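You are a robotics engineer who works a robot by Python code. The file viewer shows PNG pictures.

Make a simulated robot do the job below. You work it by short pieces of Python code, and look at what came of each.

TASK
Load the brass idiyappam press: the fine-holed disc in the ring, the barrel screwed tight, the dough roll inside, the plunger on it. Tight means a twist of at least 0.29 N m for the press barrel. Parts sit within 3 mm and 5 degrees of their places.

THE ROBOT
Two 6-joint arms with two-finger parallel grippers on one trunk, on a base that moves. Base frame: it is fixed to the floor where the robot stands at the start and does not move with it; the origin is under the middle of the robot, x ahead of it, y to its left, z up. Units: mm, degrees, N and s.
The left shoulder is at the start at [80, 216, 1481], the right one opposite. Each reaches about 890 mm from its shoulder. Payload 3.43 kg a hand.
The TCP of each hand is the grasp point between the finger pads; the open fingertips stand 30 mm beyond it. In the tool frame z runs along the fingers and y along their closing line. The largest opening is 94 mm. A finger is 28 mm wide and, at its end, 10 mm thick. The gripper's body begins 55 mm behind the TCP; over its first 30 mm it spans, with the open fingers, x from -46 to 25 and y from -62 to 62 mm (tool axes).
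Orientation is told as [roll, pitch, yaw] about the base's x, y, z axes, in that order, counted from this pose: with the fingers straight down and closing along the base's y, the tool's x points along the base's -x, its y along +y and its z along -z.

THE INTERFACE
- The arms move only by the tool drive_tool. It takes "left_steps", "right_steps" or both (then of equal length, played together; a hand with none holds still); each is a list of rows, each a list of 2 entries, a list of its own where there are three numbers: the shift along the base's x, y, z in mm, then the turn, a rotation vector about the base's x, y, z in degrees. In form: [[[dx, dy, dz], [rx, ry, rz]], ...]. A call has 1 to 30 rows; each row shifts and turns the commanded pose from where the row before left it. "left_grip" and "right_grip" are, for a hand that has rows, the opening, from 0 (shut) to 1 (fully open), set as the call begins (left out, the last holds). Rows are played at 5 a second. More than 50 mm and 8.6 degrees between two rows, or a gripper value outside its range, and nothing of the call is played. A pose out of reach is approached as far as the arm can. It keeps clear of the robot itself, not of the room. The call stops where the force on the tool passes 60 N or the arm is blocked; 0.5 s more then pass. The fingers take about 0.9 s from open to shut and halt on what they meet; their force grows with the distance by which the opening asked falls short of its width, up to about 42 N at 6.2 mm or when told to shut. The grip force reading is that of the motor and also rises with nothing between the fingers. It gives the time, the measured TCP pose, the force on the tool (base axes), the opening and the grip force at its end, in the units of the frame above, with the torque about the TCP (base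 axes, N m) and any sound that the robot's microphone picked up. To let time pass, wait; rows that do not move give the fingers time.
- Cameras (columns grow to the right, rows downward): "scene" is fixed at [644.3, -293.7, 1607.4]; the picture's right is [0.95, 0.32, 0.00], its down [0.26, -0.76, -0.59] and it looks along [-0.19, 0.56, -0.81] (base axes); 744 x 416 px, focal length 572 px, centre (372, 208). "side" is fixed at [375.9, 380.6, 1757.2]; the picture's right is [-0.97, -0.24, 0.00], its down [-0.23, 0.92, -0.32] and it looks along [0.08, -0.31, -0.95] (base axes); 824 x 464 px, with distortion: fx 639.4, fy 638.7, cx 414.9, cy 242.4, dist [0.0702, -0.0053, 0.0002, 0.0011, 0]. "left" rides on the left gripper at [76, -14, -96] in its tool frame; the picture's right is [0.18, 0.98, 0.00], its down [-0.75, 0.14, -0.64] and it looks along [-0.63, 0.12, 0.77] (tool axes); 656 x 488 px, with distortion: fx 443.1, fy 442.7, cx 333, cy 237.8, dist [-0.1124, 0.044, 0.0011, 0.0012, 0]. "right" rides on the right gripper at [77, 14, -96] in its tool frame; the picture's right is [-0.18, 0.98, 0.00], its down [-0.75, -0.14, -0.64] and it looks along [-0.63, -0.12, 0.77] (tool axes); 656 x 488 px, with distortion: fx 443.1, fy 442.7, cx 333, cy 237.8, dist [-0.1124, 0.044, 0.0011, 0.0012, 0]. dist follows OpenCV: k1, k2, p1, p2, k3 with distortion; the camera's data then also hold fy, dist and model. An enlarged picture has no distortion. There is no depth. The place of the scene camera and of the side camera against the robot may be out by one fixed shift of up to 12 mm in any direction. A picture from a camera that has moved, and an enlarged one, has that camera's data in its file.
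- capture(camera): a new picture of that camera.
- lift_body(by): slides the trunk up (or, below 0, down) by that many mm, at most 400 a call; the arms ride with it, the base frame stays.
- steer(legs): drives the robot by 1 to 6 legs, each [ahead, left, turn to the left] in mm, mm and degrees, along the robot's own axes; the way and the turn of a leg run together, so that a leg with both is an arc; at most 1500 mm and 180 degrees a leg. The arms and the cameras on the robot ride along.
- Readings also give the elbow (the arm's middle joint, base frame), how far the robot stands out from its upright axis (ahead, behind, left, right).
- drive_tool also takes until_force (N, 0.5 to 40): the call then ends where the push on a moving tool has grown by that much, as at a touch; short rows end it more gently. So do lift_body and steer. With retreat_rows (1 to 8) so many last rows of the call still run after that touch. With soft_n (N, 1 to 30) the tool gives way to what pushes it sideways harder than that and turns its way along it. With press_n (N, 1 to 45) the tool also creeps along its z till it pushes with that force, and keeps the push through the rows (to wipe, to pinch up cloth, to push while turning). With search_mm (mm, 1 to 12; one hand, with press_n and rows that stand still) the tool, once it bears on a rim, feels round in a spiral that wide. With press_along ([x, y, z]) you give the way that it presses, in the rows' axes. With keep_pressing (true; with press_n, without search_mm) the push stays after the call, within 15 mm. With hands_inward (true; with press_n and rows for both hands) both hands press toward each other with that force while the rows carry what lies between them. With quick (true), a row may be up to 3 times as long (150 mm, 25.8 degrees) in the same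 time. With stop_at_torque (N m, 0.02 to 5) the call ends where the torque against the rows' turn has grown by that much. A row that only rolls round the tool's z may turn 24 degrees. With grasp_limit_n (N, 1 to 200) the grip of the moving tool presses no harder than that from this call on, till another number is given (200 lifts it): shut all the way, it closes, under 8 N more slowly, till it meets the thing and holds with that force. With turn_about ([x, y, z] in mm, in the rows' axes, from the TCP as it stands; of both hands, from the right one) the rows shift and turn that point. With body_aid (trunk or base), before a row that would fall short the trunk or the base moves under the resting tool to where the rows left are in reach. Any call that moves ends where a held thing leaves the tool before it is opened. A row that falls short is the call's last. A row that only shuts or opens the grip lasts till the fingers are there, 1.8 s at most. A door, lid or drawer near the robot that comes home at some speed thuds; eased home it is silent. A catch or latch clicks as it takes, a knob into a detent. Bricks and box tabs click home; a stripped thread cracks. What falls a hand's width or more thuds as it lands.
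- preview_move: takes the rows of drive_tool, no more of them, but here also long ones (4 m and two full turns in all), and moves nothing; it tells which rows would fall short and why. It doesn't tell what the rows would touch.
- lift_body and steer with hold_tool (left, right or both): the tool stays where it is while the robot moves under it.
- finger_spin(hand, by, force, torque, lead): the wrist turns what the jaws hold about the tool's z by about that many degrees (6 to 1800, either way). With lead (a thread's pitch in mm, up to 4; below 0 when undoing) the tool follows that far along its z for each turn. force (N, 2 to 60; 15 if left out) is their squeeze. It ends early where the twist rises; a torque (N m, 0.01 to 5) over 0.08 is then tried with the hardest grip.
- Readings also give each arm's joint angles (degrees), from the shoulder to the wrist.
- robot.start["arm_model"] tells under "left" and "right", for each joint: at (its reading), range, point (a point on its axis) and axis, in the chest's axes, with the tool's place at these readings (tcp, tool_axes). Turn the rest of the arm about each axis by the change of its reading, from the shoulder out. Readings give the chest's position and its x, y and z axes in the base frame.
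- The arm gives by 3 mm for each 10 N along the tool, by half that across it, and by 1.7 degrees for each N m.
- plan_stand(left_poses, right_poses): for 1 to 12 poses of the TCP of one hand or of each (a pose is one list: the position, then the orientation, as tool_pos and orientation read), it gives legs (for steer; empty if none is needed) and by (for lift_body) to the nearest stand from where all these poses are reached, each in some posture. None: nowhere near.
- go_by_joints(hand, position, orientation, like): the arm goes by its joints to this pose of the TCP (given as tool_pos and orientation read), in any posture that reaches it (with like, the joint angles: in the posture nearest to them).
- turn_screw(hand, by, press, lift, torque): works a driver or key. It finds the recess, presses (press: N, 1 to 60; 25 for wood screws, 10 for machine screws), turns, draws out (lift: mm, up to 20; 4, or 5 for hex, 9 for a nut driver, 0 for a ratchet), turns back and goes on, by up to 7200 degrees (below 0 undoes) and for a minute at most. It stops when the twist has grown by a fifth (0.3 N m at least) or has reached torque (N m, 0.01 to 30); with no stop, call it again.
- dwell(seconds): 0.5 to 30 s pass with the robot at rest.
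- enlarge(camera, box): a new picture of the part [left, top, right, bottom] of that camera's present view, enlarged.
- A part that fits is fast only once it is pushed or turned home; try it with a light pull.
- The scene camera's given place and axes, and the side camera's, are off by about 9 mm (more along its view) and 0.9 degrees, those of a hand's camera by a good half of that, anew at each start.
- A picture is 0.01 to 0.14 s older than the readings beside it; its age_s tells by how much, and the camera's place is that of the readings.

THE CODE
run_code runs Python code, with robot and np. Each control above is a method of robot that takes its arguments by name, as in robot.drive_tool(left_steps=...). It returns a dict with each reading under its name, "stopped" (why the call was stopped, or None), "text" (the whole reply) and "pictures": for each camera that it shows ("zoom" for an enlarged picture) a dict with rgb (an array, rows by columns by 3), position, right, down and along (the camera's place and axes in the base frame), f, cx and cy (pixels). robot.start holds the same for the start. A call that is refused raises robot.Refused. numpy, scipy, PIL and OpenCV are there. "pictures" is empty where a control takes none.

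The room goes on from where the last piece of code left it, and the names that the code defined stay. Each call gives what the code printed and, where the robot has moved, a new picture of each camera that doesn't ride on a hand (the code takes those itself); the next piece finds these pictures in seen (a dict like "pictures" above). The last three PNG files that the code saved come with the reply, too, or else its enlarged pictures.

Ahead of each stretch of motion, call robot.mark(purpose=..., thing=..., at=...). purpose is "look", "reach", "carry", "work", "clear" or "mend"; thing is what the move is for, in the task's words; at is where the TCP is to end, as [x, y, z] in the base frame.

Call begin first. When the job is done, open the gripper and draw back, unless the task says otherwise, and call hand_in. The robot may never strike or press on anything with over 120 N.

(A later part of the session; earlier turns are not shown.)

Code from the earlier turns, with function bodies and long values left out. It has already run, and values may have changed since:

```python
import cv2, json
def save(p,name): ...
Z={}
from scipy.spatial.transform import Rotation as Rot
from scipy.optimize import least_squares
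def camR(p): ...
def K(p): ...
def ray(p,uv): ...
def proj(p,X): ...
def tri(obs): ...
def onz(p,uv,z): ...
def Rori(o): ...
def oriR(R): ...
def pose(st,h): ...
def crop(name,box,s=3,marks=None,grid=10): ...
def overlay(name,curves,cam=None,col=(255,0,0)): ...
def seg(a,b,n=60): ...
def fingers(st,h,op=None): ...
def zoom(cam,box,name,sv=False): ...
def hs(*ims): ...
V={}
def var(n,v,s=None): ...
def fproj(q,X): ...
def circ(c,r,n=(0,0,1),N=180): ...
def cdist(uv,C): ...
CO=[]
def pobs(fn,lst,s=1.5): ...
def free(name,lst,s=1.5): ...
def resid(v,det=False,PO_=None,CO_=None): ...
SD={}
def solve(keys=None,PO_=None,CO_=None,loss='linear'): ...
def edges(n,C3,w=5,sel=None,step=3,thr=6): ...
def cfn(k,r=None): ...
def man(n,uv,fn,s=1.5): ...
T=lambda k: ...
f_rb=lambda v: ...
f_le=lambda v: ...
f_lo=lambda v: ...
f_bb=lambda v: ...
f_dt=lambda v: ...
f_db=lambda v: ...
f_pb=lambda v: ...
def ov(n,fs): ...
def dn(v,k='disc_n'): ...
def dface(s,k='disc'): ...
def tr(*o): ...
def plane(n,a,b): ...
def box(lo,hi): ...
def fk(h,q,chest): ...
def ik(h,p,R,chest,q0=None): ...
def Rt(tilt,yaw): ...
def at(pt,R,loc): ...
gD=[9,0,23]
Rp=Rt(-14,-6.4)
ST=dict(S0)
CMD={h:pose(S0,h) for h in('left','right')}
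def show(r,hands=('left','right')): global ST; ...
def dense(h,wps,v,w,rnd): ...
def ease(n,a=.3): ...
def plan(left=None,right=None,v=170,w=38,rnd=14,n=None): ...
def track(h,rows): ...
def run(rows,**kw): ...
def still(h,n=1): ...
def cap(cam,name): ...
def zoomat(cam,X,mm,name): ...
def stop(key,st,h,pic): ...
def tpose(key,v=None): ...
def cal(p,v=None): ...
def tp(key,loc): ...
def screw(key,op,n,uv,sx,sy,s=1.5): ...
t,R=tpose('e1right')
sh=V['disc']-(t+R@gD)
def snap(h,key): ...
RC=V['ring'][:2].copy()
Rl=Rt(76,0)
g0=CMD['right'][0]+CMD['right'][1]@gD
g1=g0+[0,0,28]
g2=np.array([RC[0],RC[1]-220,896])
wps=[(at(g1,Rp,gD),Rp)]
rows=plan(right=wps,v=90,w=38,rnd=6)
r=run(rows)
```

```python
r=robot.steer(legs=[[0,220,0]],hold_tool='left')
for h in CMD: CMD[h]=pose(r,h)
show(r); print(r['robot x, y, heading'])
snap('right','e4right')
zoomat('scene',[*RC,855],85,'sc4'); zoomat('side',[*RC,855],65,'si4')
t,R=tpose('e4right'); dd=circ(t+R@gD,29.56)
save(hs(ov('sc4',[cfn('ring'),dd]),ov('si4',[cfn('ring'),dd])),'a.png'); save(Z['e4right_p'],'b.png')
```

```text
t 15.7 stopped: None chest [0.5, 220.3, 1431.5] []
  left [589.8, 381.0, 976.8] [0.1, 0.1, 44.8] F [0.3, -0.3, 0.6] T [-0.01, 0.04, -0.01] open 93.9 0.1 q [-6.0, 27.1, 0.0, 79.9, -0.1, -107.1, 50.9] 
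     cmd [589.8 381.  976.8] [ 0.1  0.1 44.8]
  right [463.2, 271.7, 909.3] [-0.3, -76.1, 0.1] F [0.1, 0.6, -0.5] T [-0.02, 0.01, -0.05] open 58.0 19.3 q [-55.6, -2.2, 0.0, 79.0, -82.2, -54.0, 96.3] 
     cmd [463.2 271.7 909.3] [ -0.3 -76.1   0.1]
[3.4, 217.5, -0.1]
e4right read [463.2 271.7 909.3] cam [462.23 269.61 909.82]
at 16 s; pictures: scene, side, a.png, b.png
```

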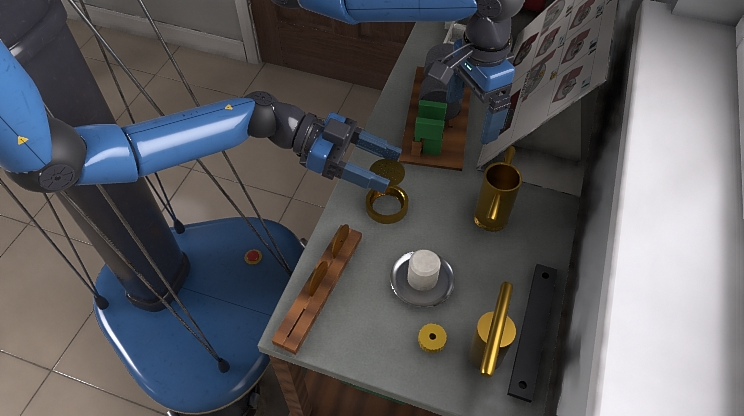

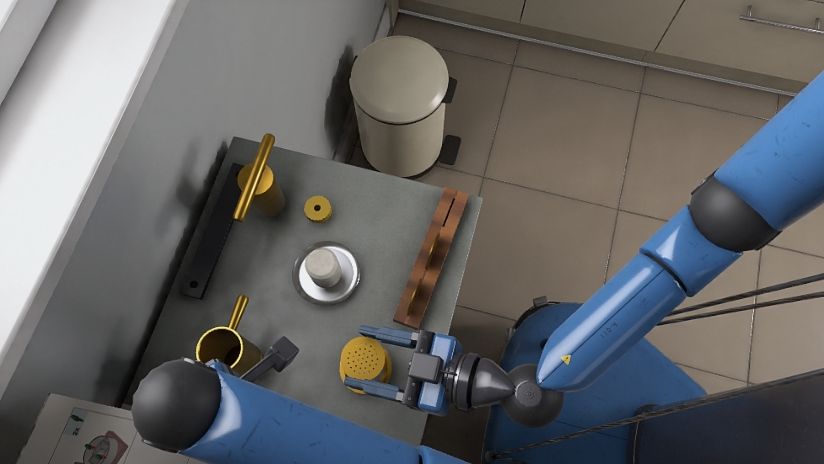

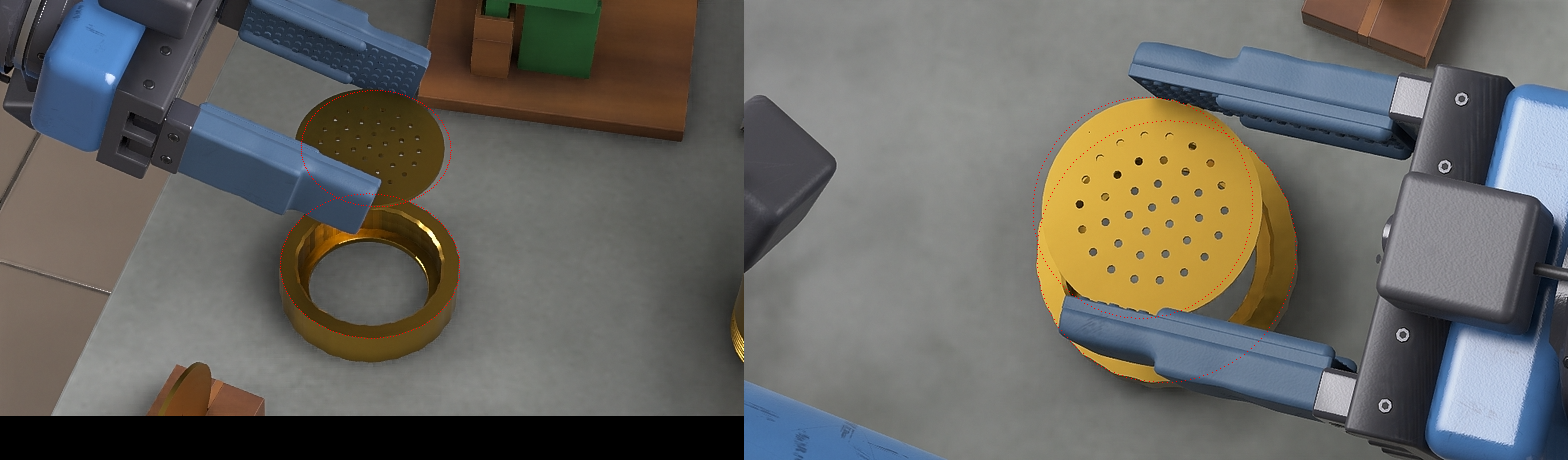

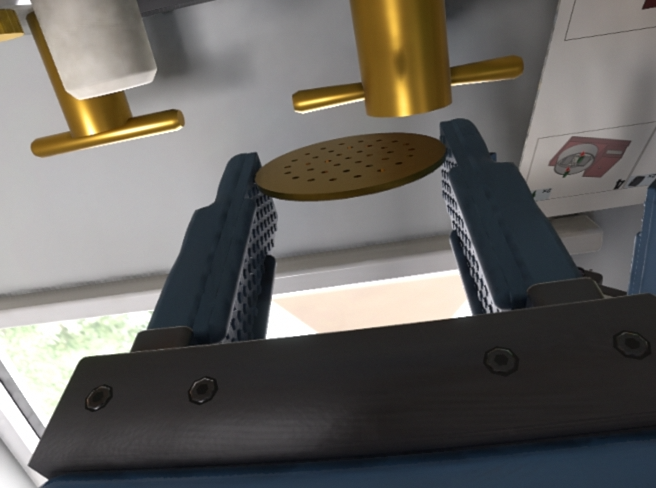

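```python
def fitc(obs,c0,r,tilt=False,fixz=False,freer=False):
    # obs: list of (picture name, pixel points); returns centre (and tilt, radius)
    cs=[(cal(n),np.array(uv,float)) for n,uv in obs if len(uv)]
    def f(x):
        C=circ(x[:3],x[5],(x[3]/57.3,x[4]/57.3,1),360)
        return np.concatenate([cdist(uv,fproj(q,C)) for q,uv in cs]+[x[3:5]*(.1 if tilt else 300),[(x[2]-c0[2])*(300 if fixz else .01),(x[5]-r)*(.01 if freer else 300)]])
    s=least_squares(f,np.r_[c0,0,0,r],diff_step=None); s=least_squares(f,s.x,loss='cauchy',f_scale=1)
    print('  fit',s.x,'n',[len(u) for _,u in cs],'med res',round(float(np.median(np.abs(s.fun[:-4]))),2)); return s.x
def autofit(names,c0,r,ws=(6,3),sels={},**kw):
    x=np.r_[c0,0,0,r]
    for w in ws:
        x=fitc([(n,edges(n,circ(x[:3],x[5],(x[3]/57.3,x[4]/57.3,1)),w=w,sel=sels.get(n),step=2)) for n in names],x[:3],r,**kw)
    return x
x=fitc([('sc4',[(296,137),(444,152),(369,90),(425,188),(425,113)]),('si4',[(298,207),(408,98),(518,205),(330,129),(490,280)])],t+R@gD,29.56)
x=autofit(['sc4','si4'],x[:3],29.56,ws=(3,2),sels={'sc4':lambda p:p[1]<138 or (p[0]>430 and p[1]<150),'si4':lambda p:(p[0]<400 and p[1]<215) or(p[0]>500 and 165<p[1]<260)})
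dc=x[:3]-[0,0,1]; print('disc centre',dc,'in tool',R.T@(dc-t))
x2=autofit(['sc4'],V['ring'][:3],37.84,ws=(3,),fixz=True,sels={'sc4':lambda p:p[1]>225 and p[1]<275})
r=run(plan(right=[(CMD['right'][0]+np.array([*RC,831])-dc,Rot.from_euler('x',.25,degrees=True).as_matrix()@CMD['right'][1])],v=80))
snap('right','e5right')
zoomat('scene',[*RC,820],55,'sc5'); zoomat('side',[*RC,820],55,'si5')
dd=circ([*RC,832],29.56)
save(hs(ov('sc5',[cfn('ring'),dd]),ov('si5',[cfn('ring'),dd])),'a.png')
```

```text
fit [480.41 270.1  894.64  -0.    -0.    29.56] n [5, 5] med res 0.27
  fit [480.38 270.15 895.72   0.    -0.    29.56] n [44, 35] med res 0.12
  fit [480.38 270.16 895.69   0.     0.    29.56] n [44, 35] med res 0.04
disc centre [480.38 270.16 894.69] in tool [10.19 -0.4  20.72]
  fit [482.07 271.28 816.48  -0.     0.    37.84] n [20] med res 0.44
t 17.3 stopped: None chest [0.6, 219.0, 1430.1] [("right joints allow a turn about the tool's z of", [60.0, -280.0])]
  right [463.6, 271.6, 846.1] [-0.1, -76.1, -0.1] F [0.7, 0.6, -0.8] T [-0.02, -0.02, 0.0] open 58.0 19.4 q [-55.6, 3.6, 0.0, 59.6, -92.3, -53.3, 113.2] 
     cmd [465.09 272.82 845.61] [  0.74 -76.1   -0.91]
e5right read [463.6 271.6 846.1] cam [464.04 270.86 846.22]
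at 17 s; pictures: scene, side, a.png
```

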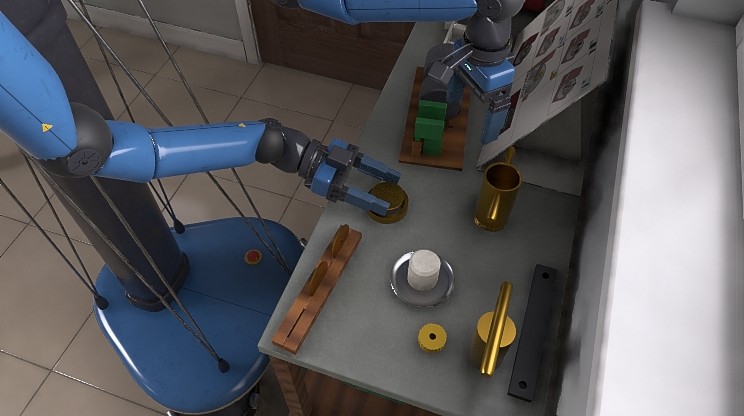

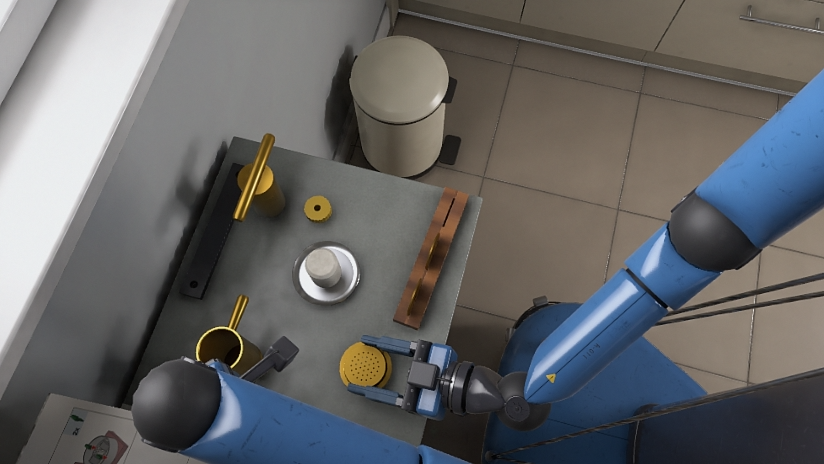

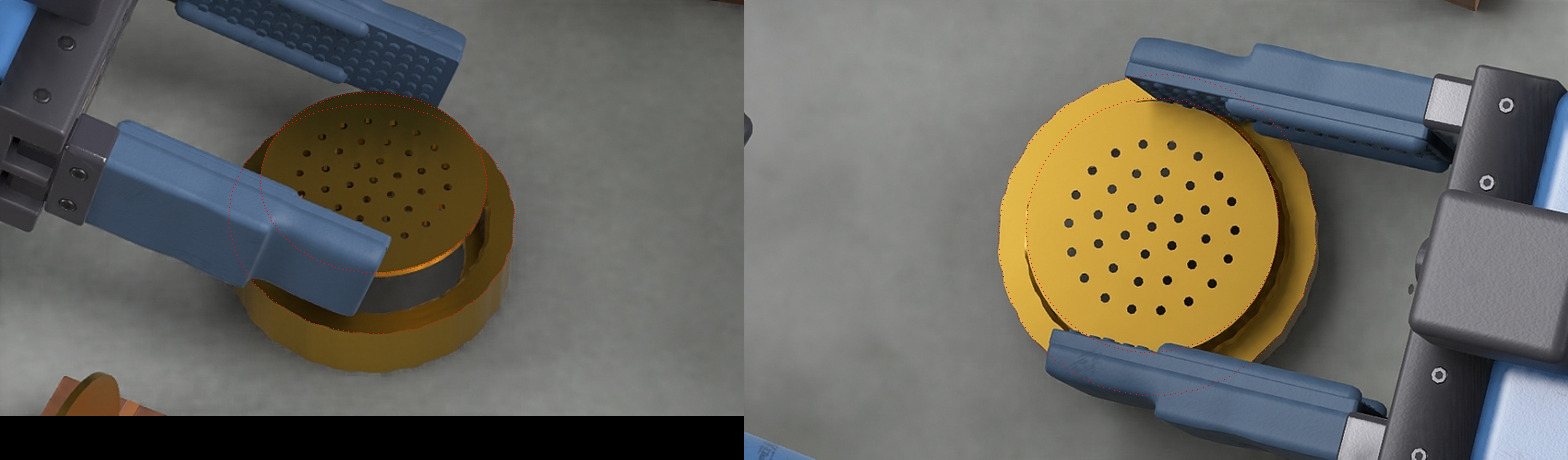

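```python
X,e=tr(('sc5',(373,180)),('si5',(408,227))); print(X,e,RC)
x=autofit(['sc5','si5'],X,29.56,ws=(3,2),tilt=True,sels={'sc5':lambda p:p[1]<115 or (p[0]>400 and p[1]>225),'si5':lambda p:(p[0]>500 and 150<p[1]<310) or (p[0]<325 and 265<p[1]<320)})
sh=np.r_[RC-X[:2],825.6-X[2]]; print(sh)
r=run(plan(right=[(CMD['right'][0]+sh,CMD['right'][1])],n=2))
zoomat('side',[*RC,820],55,'si6')
x=autofit(['si6'],[*RC,825.6],29.56,ws=(4,2),fixz=True,sels={'si6':lambda p:(p[0]>500 and 150<p[1]<310) or (p[0]<325 and 265<p[1]<320)})
if np.linalg.norm(x[:2]-RC)<.7:
    r=run(still('right'),right_grip=86/94)
zoomat('scene',[*RC,815],55,'sc7'); zoomat('side',[*RC,815],55,'si7')
dd=circ([*RC,803.2],29.56)
save(hs(ov('sc7',[cfn('ring'),dd]),ov('si7',[cfn('ring'),dd])),'a.png')
```

```text
[482.12 271.97 831.33] [0.1, 0.1] [482.27 271.27]
  fit [482.22 272.02 831.57   0.54   0.1   29.56] n [28, 27] med res 0.14
  fit [482.23 272.03 831.58   0.51   0.12  29.56] n [30, 27] med res 0.19
[ 0.16 -0.7  -5.73]
t 18.2 stopped: None chest [0.5, 219.1, 1430.1] [("right joints allow a turn about the tool's z of", [50.0, -280.0])]
  right [465.7, 269.6, 840.4] [-0.2, -76.1, 0.0] F [0.0, -0.2, -0.4] T [0.01, 0.01, -0.02] open 58.0 19.5 q [-55.4, 4.2, 0.0, 57.5, -93.5, -53.2, 115.0] 
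     cmd [465.25 272.11 839.88] [  0.74 -76.1   -0.91]
  fit [482.75 270.97 825.6   -0.    -0.    29.56] n [28] med res 0.16
  fit [482.76 270.95 825.6    0.    -0.    29.56] n [26] med res 0.17
t 18.9 stopped: None chest [0.5, 219.1, 1430.1] [('left_mean force', [0.35, -0.12, -0.26]), ('right_mean force', [0.23, 0.26, -0.25]), ("right joints allow a turn about the tool's z of", [50.0, -280.0])]
  right [463.3, 269.7, 839.2] [1.8, -76.0, -1.9] F [0.5, -0.1, 0.2] T [0.02, 0.01, 0.02] open 85.8 0.1 q [-55.3, 4.0, 0.0, 58.1, -93.1, -52.9, 115.0] 
     cmd [465.25 272.11 839.88] [  0.74 -76.1   -0.91]
at 19 s; pictures: scene, side, a.png
```

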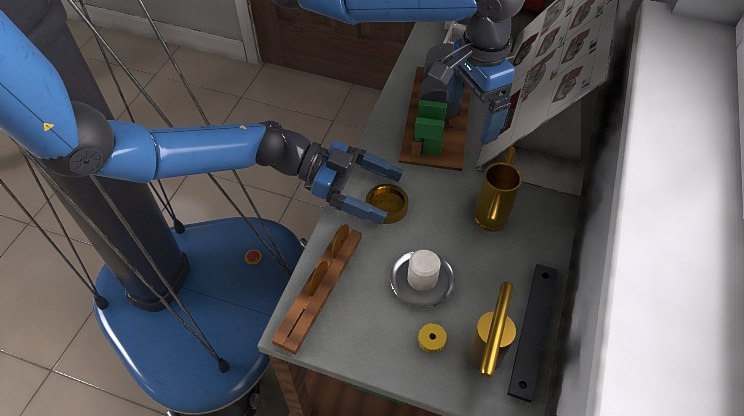

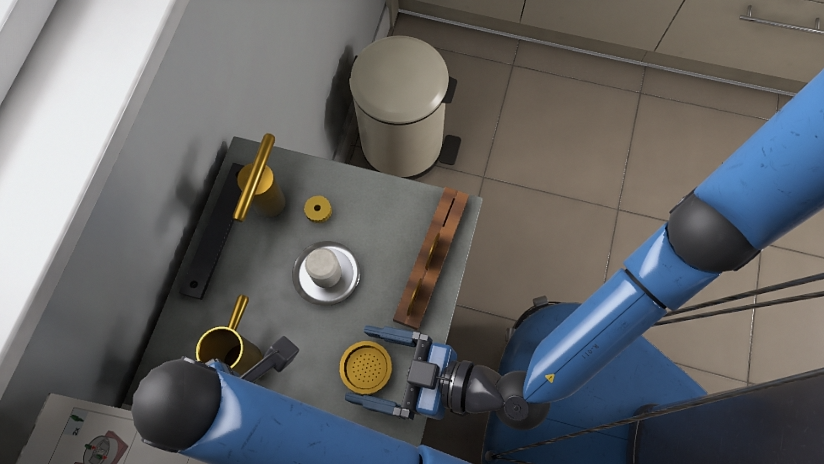

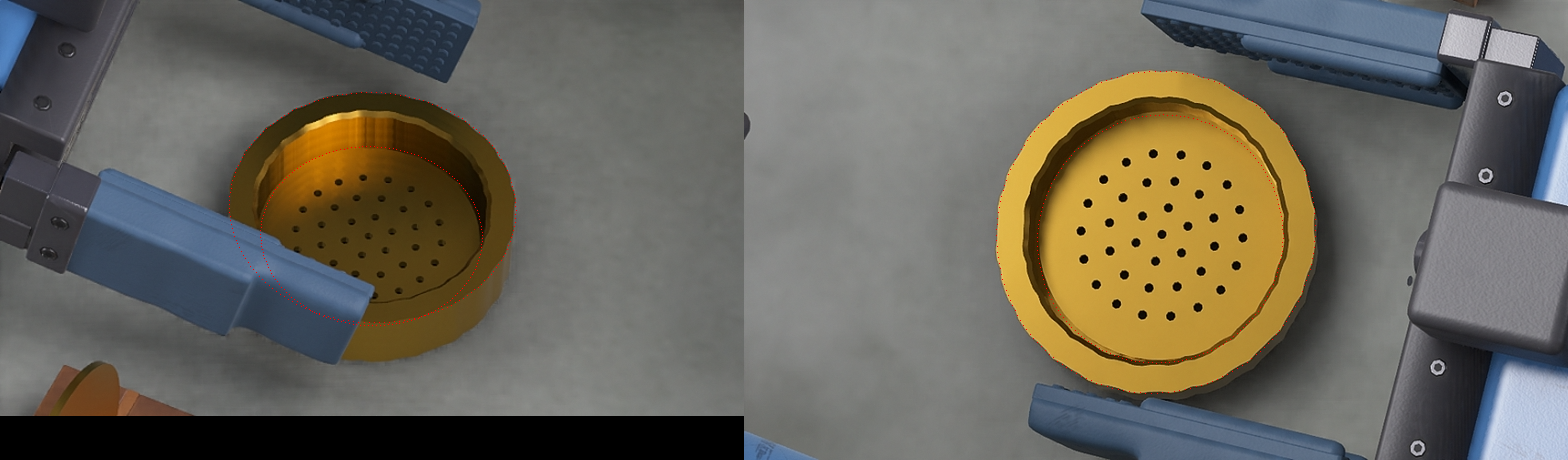

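```python
print('disc top centre',tr(('sc7',(368,236)),('si7',(418,234))),'ledge',V['ledge'])
print('holes',tr(('sc7',(442,243)),('si7',(344,203))),tr(('sc7',(296,229)),('si7',(492,265))),tr(('sc7',(388,180)),('si7',(398,315))))
snap('left','e7left'); zoom('left',[0,0,220,170],'l7z')['key']='e7left'
xb=autofit(['l7z'],V['bar'][:3],V['bar'][3],ws=(9,3),fixz=True,sels={'l7z':lambda p:p[1]>120 and p[0]<420 and p[1]>p[0]*.8})
print(V['bar'],tpose('e7left')[0],CMD['left'][0])
save(ov('l7z',[circ(xb[:3],xb[5])]),'a.png')
BC=xb[:2]+(CMD['left'][0]-tpose('e7left')[0])[:2]; zg=921.4+(CMD['left'][0]-tpose('e7left')[0])[2]
Rb=Rt(0,114)
rows=plan(left=[([*BC,966],Rt(0,108)),([*BC,zg],Rb)],right=[(CMD['right'][0]+[2,0.3,-16.5],CMD['right'][1])],rnd=10)
print(robot.preview_move(**rows)['text']); print([(p.round().tolist(),round(oriR(R)[2])) for p,R in track('left',rows['left_steps'])])
```

```text
disc top centre (array([481.84, 270.38, 803.39]), [0.1, 0.1]) ledge [801.14  25.69]
holes (array([501.37, 268.84, 810.6 ]), [1.1, 1.1]) (array([462.28, 271.97, 796.12]), [1.2, 1.2]) (array([481.33, 290.02, 803.24]), [0.1, 0.1])
e7left read [589.8 380.7 977. ] cam [588.99 379.98 977.91]
  fit [663.1  305.47 913.44   0.     0.    29.9 ] n [40] med res 0.14
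  fit [663.11 305.47 913.44   0.    -0.    29.9 ] n [40] med res 0.23
[663.28 306.26 913.44  29.9 ] [589.39 380.34 977.46] [589.8 381.  976.8]
every row is in reach
[([591.0, 379.0, 977.0], 46), ([595.0, 376.0, 976.0], 49), ([601.0, 370.0, 975.0], 54), ([608.0, 363.0, 974.0], 60), ([616.0, 354.0, 973.0], 67), ([624.0, 346.0, 972.0], 74), ([633.0, 337.0, 971.0], 82), ([641.0, 329.0, 969.0], 89), ([649.0, 320.0, 968.0], 96), ([658.0, 312.0, 967.0], 103), ([663.0, 307.0, 959.0], 109), ([664.0, 306.0, 940.0], 111), ([664.0, 306.0, 926.0], 113), ([664.0, 306.0, 921.0], 114)]
at 19 s; pictures: scene, side, a.png
```

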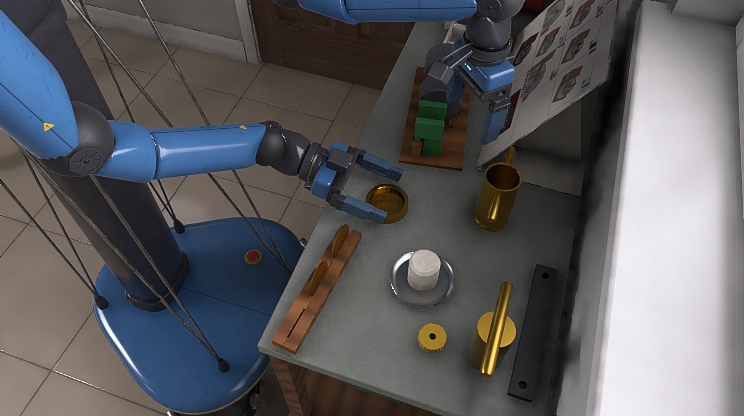

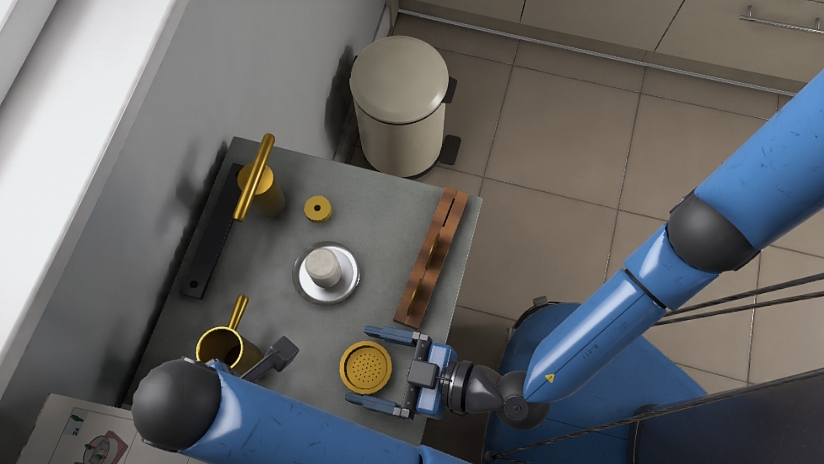

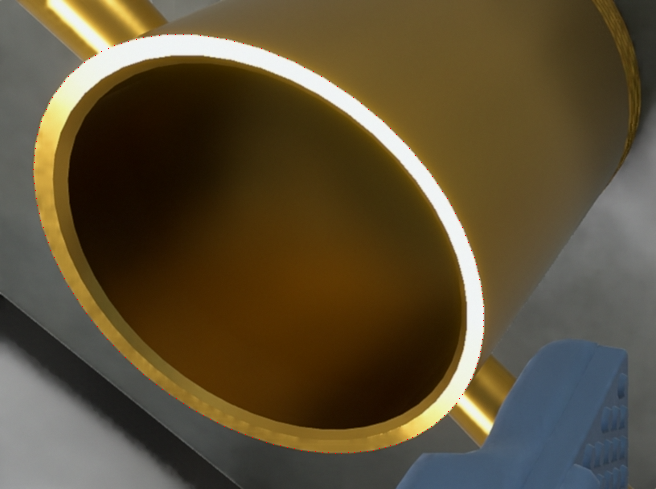

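```python
from scipy import ndimage as ndi
g=Z['si7']['rgb'].astype(float).sum(2); lab,n=ndi.label(g<170)
H=[c[::-1] for c,a in zip(ndi.center_of_mass(g<170,lab,range(1,n+1)),ndi.sum(g<170,lab,range(1,n+1))) if 25<a<110 and np.hypot(c[1]-418,c[0]-234)<92]
H3=np.array([onz(cal('si7'),uv,803.3) for uv in H]); Hp=fproj(cal('sc7'),H3)
errs=[float(np.linalg.norm(Hp-q,axis=1).min()) for q in[(442,243),(296,229),(388,180),(399,291),(318,193)]]; print(len(H),np.round(errs,1))
assert max(errs)<2.5
robot.mark(purpose='reach',thing='press barrel (left hand), ring to steady it (right hand)',at=[*BC.round(1).tolist(),921.0])
r=run(rows,left_grip=76/94)
snap('left','e8left'); snap('right','e8right'); zoom('left',[150,60,500,340],'l8z')['key']='e8left'
zoomat('scene',[440,270,815],80,'sc8')
save(hs(ov('l8z',[cfn('bar')]),ov('sc8',[cfn('ring')]+fingers(ST,'right'))),'a.png')
```

```text
37 [0.2 0.8 0.9 0.9 0.9]
t 22.2 stopped: None chest [0.4, 218.8, 1430.1] [("left joints allow a turn about the tool's z of", [290.0, -40.0]), ("right joints allow a turn about the tool's z of", [50.0, -290.0])]
  left [664.1, 305.7, 921.7] [0.0, 0.1, 114.1] F [-0.1, 0.5, -0.4] T [-0.01, 0.03, -0.01] open 76.0 0.0 q [-12.3, 46.2, 0.0, 35.9, 0.0, -82.0, 126.5] 
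     cmd [663.51 306.13 920.74] [  0.   0. 114.]
  right [467.0, 270.3, 825.1] [1.8, -76.0, -1.9] F [0.5, 0.9, 0.1] T [-0.02, -0.02, 0.02] open 85.8 0.1 q [-55.0, 6.6, 0.0, 50.9, -96.8, -53.1, 120.7] 
     cmd [467.25 272.41 823.38] [  0.74 -76.1   -0.91]
e8left read [664.1 305.7 921.7] cam [663.12 305.07 921.1 ]
e8right read [467.  270.3 825.1] cam [465.68 270.89 823.51]
at 22 s; pictures: scene, side, a.png
```

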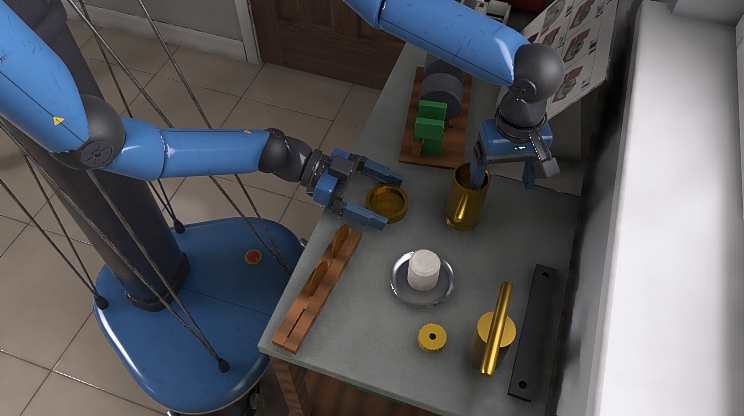

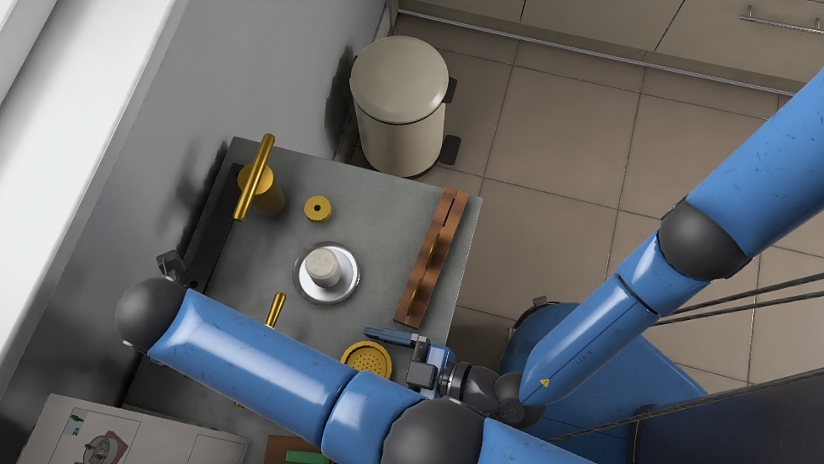

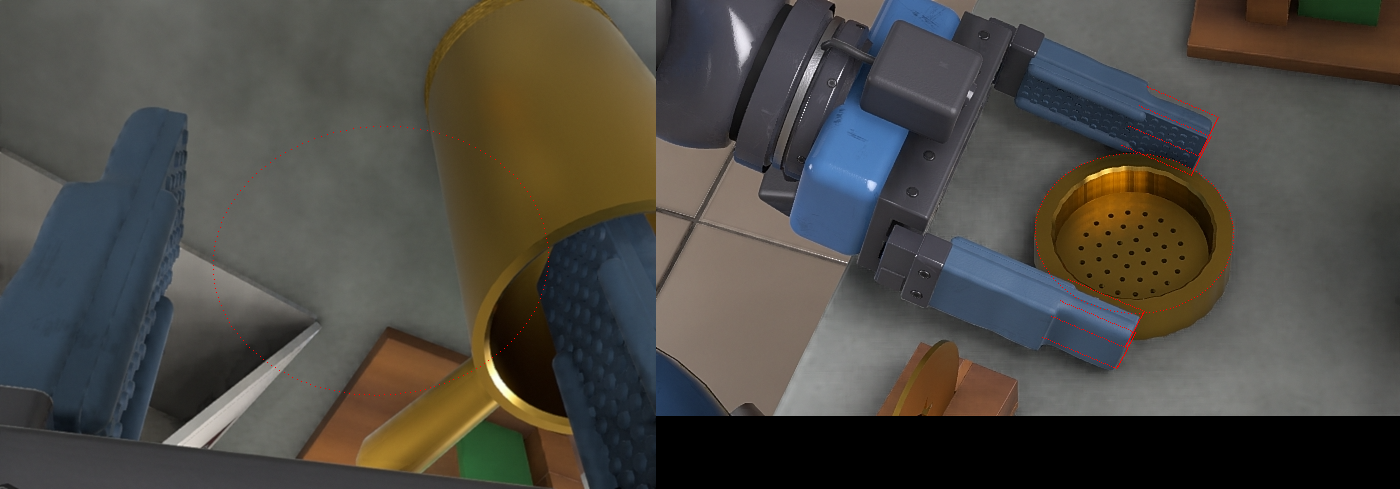

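```python
print(r['text'])
zoomat('scene',[625,290,880],95,'sc8b'); zoomat('side',[625,290,880],120,'si8b')
save(hs(Z['sc8b']['rgb'],Z['si8b']['rgb']),'a.png'); save(Z['e8left_p'],'b.png')
cap('scene','sc8f'); cap('side','si8f')
save(hs(cv2.absdiff(Z['sc8f']['rgb'],Z['sc0']['rgb']),cv2.absdiff(Z['si8f']['rgb'],Z['si0']['rgb'])),'c.png')
```

```text
clock: 22.2
left_tool_pos: [664.1, 305.7, 921.7]
left_orientation: [0.0, 0.1, 114.1]
left_force: [-0.1, 0.5, -0.4]
left_ft_torque: [-0.01, 0.03, -0.01]
left_opening: 76.0
left_finger_force: 0.0
left_joint angles: [-12.3, 46.2, 0.0, 35.9, 0.0, -82.0, 126.5]
left_elbow: [359.2, 371.0, 1204.7]
right_tool_pos: [467.0, 270.3, 825.1]
right_orientation: [1.8, -76.0, -1.9]
right_force: [0.5, 0.9, 0.1]
right_ft_torque: [-0.02, -0.02, 0.02]
right_opening: 85.8
right_finger_force: 0.1
right_joint angles: [-55.0, 6.6, 0.0, 50.9, -96.8, -53.1, 120.7]
right_elbow: [124.7, 66.1, 1074.3]
left joints allow a turn about the tool's z of: [290.0, -40.0]
right joints allow a turn about the tool's z of: [50.0, -290.0]
trunk travel left (down, up): [-763.0, 77.0]
robot x, y, heading: [3.3, 217.3, -0.1]
stands out: [732.0, 332.0, 338.0, 338.0]
chest position: [0.4, 218.8, 1430.1]
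chest axes: [[1.0, -0.0016, -0.0001], [0.0016, 1.0, 0.0001], [0.0001, -0.0001, 1.0]]
at 22 s; pictures: a.png, b.png, c.png
```

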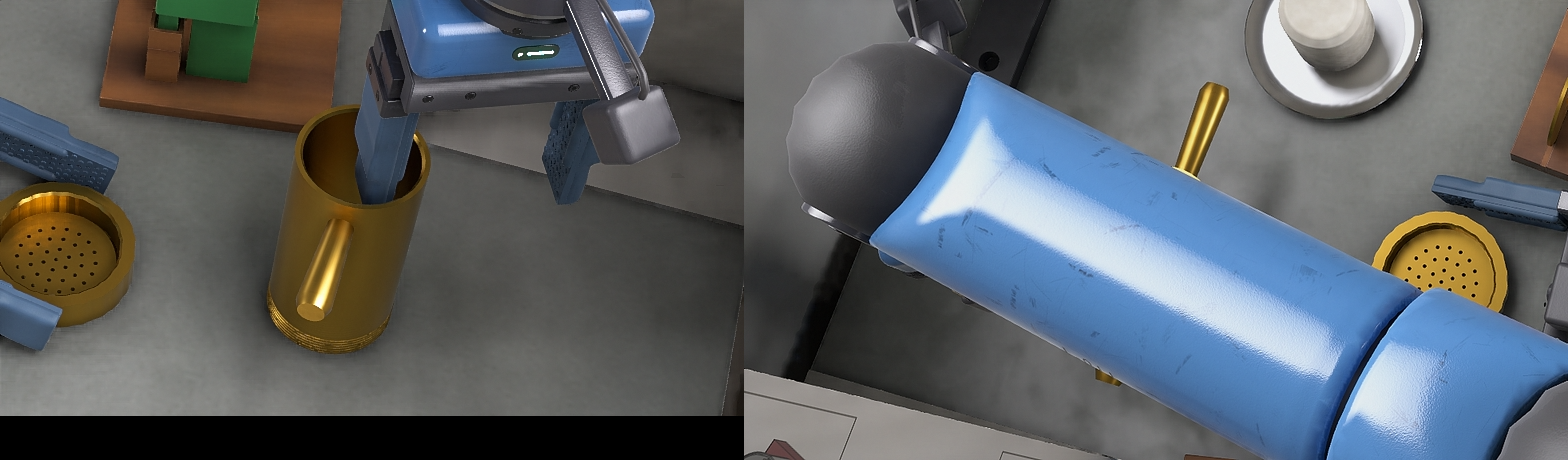

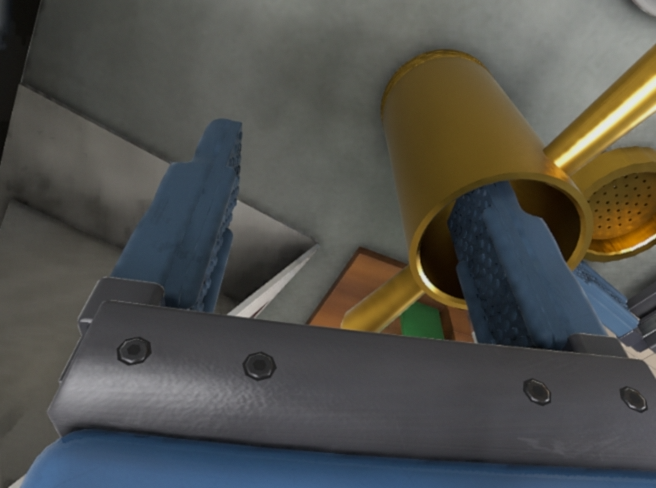

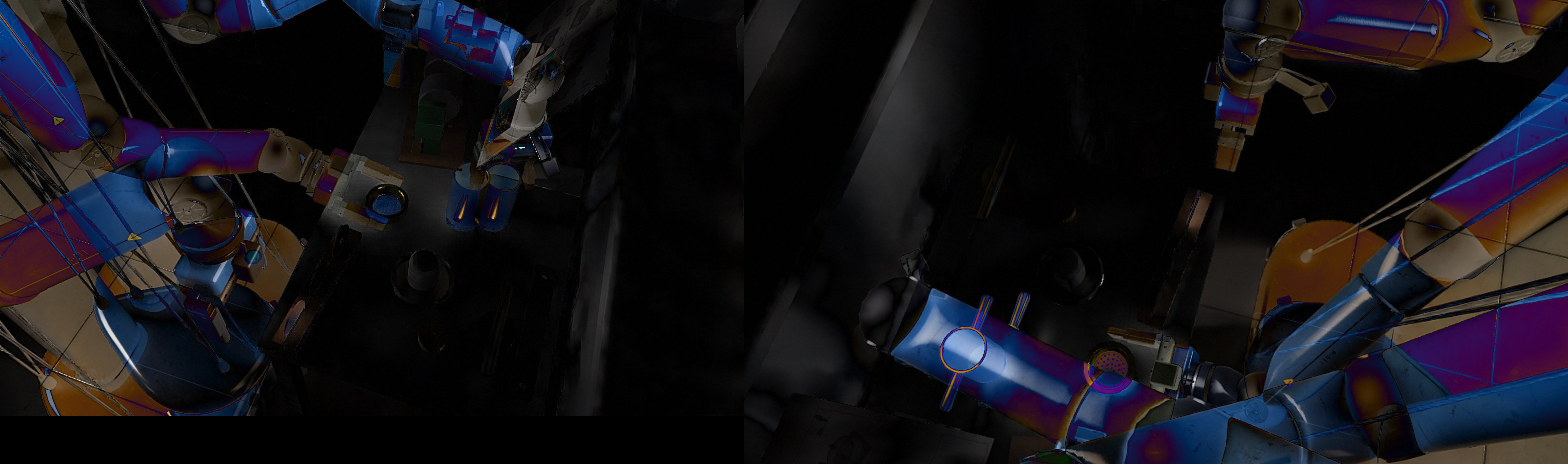

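```python
zoom('left',[370,130,620,330],'l8y')['key']='e8left'
x=fitc([('sc8b',[(296,150),(431,160),(368,210),(345,105)]),('e8left_p',[(409,255),(500,171),(593,228),(450,306)])],[615,290,913.4],29.9)
xb=autofit(['sc8b','l8y'],x[:3],29.9,ws=(3,2),tilt=True)
xb2=autofit(['l8y'],[*xb[:2],913.44],29.9,ws=(3,2),fixz=True)
hh=tr(('sc8b',(311,313)),('si8b',(471,85))); print('handle',hh,np.degrees(np.arctan2(*(xb[:2]-hh[0][:2])[::-1])))
save(hs(ov('l8y',[circ(xb2[:3],29.9)]),ov('sc8b',[circ(xb[:3],29.9),circ([*xb[:2],798.4],30.5)])),'a.png')
t,R=tpose('e8left'); BC=xb2[:2]+(CMD['left'][0]-t)[:2]; print(BC)
assert np.linalg.norm(xb2[:2]-xb[:2])<2 and abs(xb[2]-913.4)<2
robot.mark(purpose='mend',thing='press barrel',at=[*xb[:2].round(1).tolist(),921.0])
p=CMD['left'][0]
rows=plan(left=[(p+[0,0,37],Rb),([*BC,p[2]+37],Rb),([*BC,p[2]+27],Rb)],v=90,rnd=4)
rows.update(still('right',len(rows['left_steps'])))
print([p.round().tolist() for p,R in track('left',rows['left_steps'])])
r=run(rows,right_grip=0,grasp_limit_n=200)
snap('left','e9left'); zoom('left',[190,20,520,280],'l9z')['key']='e9left'
x9=autofit(['l9z'],xb2[:3],29.9,ws=(7,3),fixz=True,sels={'l9z':lambda p:p[1]>260})
print('barrel rel. to hand',x9[:3]-tpose('e9left')[0])
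zoomat('scene',[550,280,860],100,'sc9')
save(hs(ov('l9z',[circ(x9[:3],29.9)]),ov('sc9',[circ(xb[:3],29.9),cfn('ring')])),'b.png')
```

```text
fit [616.06 290.   913.49   0.     0.    29.9 ] n [4, 4] med res 0.44
  fit [616.24 289.78 913.45   0.23   0.25  29.9 ] n [60, 60] med res 0.45
  fit [616.37 289.72 913.59   0.11   0.23  29.9 ] n [29, 61] med res 0.21
  fit [616.24 289.75 913.44   0.     0.    29.9 ] n [61] med res 0.34
  fit [616.24 289.75 913.44   0.     0.    29.9 ] n [61] med res 0.26
handle (array([613.22, 211.69, 898.09]), [0.6, 0.6]) 87.68820515974805
[616.14 290.5 ]
[[664.0, 306.0, 925.0], [664.0, 306.0, 937.0], [663.0, 306.0, 953.0], [652.0, 302.0, 958.0], [637.0, 297.0, 958.0], [622.0, 292.0, 958.0], [616.0, 291.0, 952.0], [616.0, 290.0, 948.0]]
t 24.1 stopped: None chest [0.9, 219.1, 1430.1] [("left joints allow a turn about the tool's z of", [300.0, -40.0]), ("right joints allow a turn about the tool's z of", [50.0, -290.0])]
  left [614.5, 290.2, 948.6] [0.0, 0.1, 114.0] F [0.4, 0.3, 0.3] T [-0.01, -0.01, -0.03] open 76.0 0.0 q [-15.0, 34.1, 0.0, 63.0, 0.0, -97.0, 129.1] 
     cmd [616.14 290.5  947.74] [  0.   0. 114.]
  right [466.9, 270.1, 824.9] [0.8, -75.7, -0.8] F [0.9, 0.1, -0.1] T [0.01, 0.04, -0.03] open 74.6 41.2 q [-54.9, 6.5, 0.0, 51.1, -96.7, -53.0, 120.4] 
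     cmd [467.25 272.41 823.38] [  0.74 -76.1   -0.91]
e9left read [614.5 290.2 948.6] cam [616.94 289.58 949.01]
  fit [616.27 289.46 913.44   0.     0.    29.9 ] n [46] med res 0.12
  fit [616.26 289.46 913.44   0.     0.    29.9 ] n [45] med res 0.21
barrel rel. to hand [  0.54  -0.43 -35.37]
at 24 s; pictures: scene, side, a.png, b.png
```

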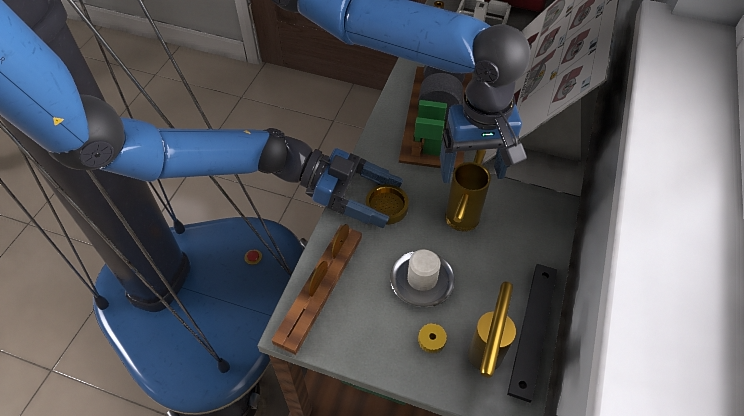

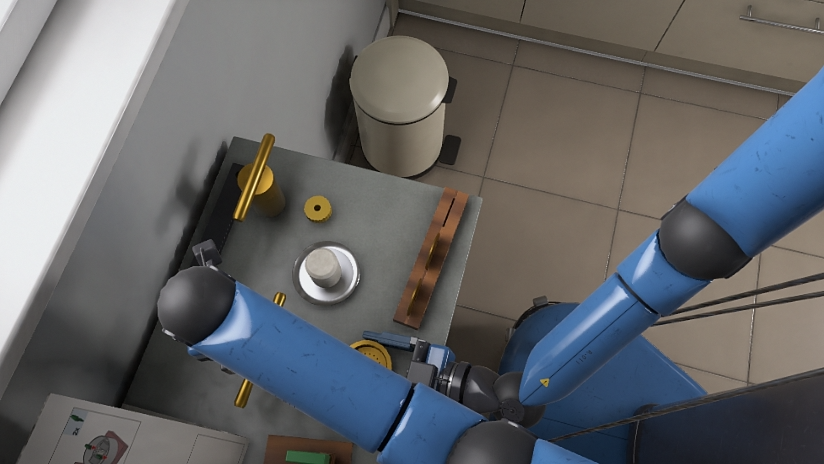

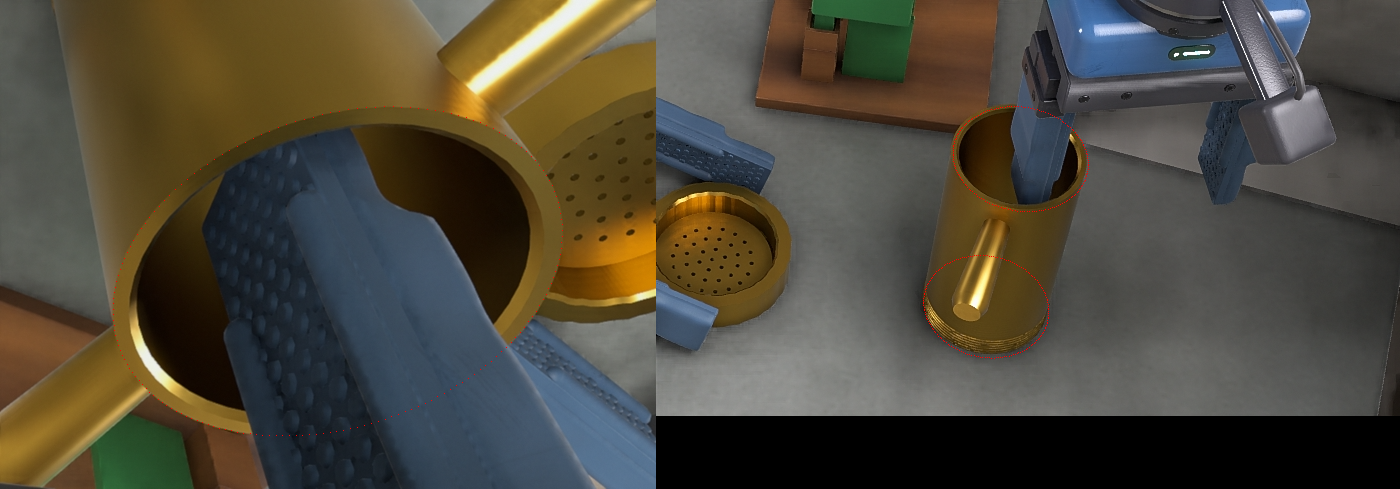

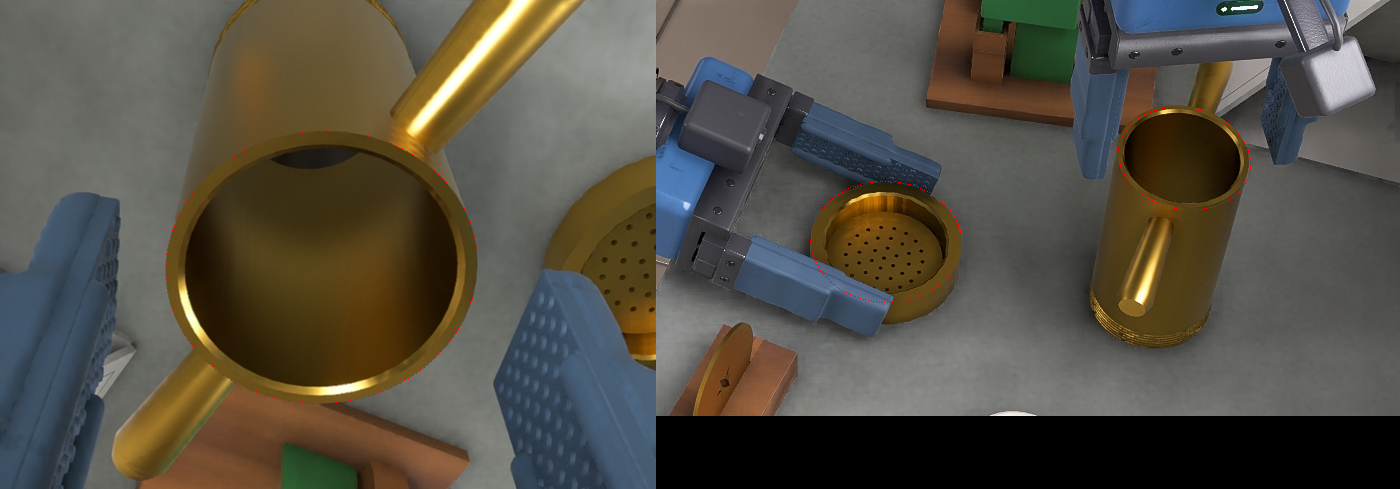

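```python
robot.mark(purpose='reach',thing='press barrel',at=[616.3,289.6,921.4])
r=run(plan(left=[(CMD['left'][0]+[.5,-.4,-27.4],Rb)],n=3))
def barrel_in_hand(key,zguess):
    snap('left',key); zoom('left',[200,90,500,340],key+'z')['key']=key
    t,R=tpose(key); x=autofit([key+'z'],[*t[:2],zguess],29.9,ws=(9,4,2),sels={key+'z':lambda p:True})
    print('barrel top in tool',R.T@(x[:3]-t),'world diff',x[:3]-t); return x,R.T@(x[:3]-t)
x,loc=barrel_in_hand('e10left',913.44)
im=ov('e10leftz',[circ(x[:3],29.9)])
if np.linalg.norm(loc[:2])<1.5:
    r=run(still('left'),left_grip=0,grasp_limit_n=200)
    x,loc=barrel_in_hand('e11left',913.44); im=hs(im,ov('e11leftz',[circ(x[:3],29.9)]))
save(im,'a.png')
zoom('scene',[350,175,425,235],'sc11'); 
save(hs(ov('sc11',[cfn('ring'),cfn('ring','ring_in')]),ov('sc_ring',[cfn('ring'),cfn('ring','ring_in')])),'b.png')
```

```text
t 25.2 stopped: None chest [0.5, 219.1, 1430.1] [("left joints allow a turn about the tool's z of", [300.0, -40.0])]
  left [617.2, 289.4, 921.4] [0.0, 0.1, 114.0] F [0.4, -0.6, -0.6] T [0.01, 0.0, 0.0] open 76.0 0.1 q [-15.1, 34.5, 0.0, 57.4, 0.0, -91.8, 129.2] 
     cmd [616.64 290.1  920.34] [  0.   0. 114.]
e10left read [617.2 289.4 921.4] cam [615.53 288.72 921.68]
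  fit [616.53 289.78 913.74   0.     0.    29.9 ] n [77] med res 0.23
  fit [616.52 289.79 913.73   0.     0.    29.9 ] n [79] med res 0.19
  fit [616.52 289.79 913.74   0.     0.    29.9 ] n [78] med res 0.24
barrel top in tool [-0.61 -0.44  7.8 ] world diff [ 0.16  0.73 -7.8 ]
t 26.5 stopped: None chest [0.2, 219.0, 1430.1] [('left_mean force', [-0.34, 0.3, 0.45]), ('right_mean force', [0.02, 0.05, -0.13]), ("left joints allow a turn about the tool's z of", [300.0, -40.0])]
  left [616.9, 289.3, 921.5] [0.0, 0.1, 114.0] F [-1.5, -0.2, 0.3] T [0.04, 0.02, -0.01] open 59.0 42.1 q [-15.1, 34.6, 0.0, 57.3, 0.0, -91.8, 129.2] 
     cmd [616.64 290.1  920.34] [  0.   0. 114.]
e11left read [616.9 289.3 921.5] cam [616.08 288.27 922.79]
  fit [616.25 289.53 913.61   0.     0.    29.9 ] n [76] med res 0.33
  fit [616.26 289.52 913.65   0.     0.    29.9 ] n [73] med res 0.2
  fit [616.26 289.53 913.65   0.     0.    29.9 ] n [71] med res 0.22
barrel top in tool [-0.78 -0.09  8.5 ] world diff [-0.23  0.74 -8.5 ]
at 27 s; pictures: scene, side, a.png, b.png
```

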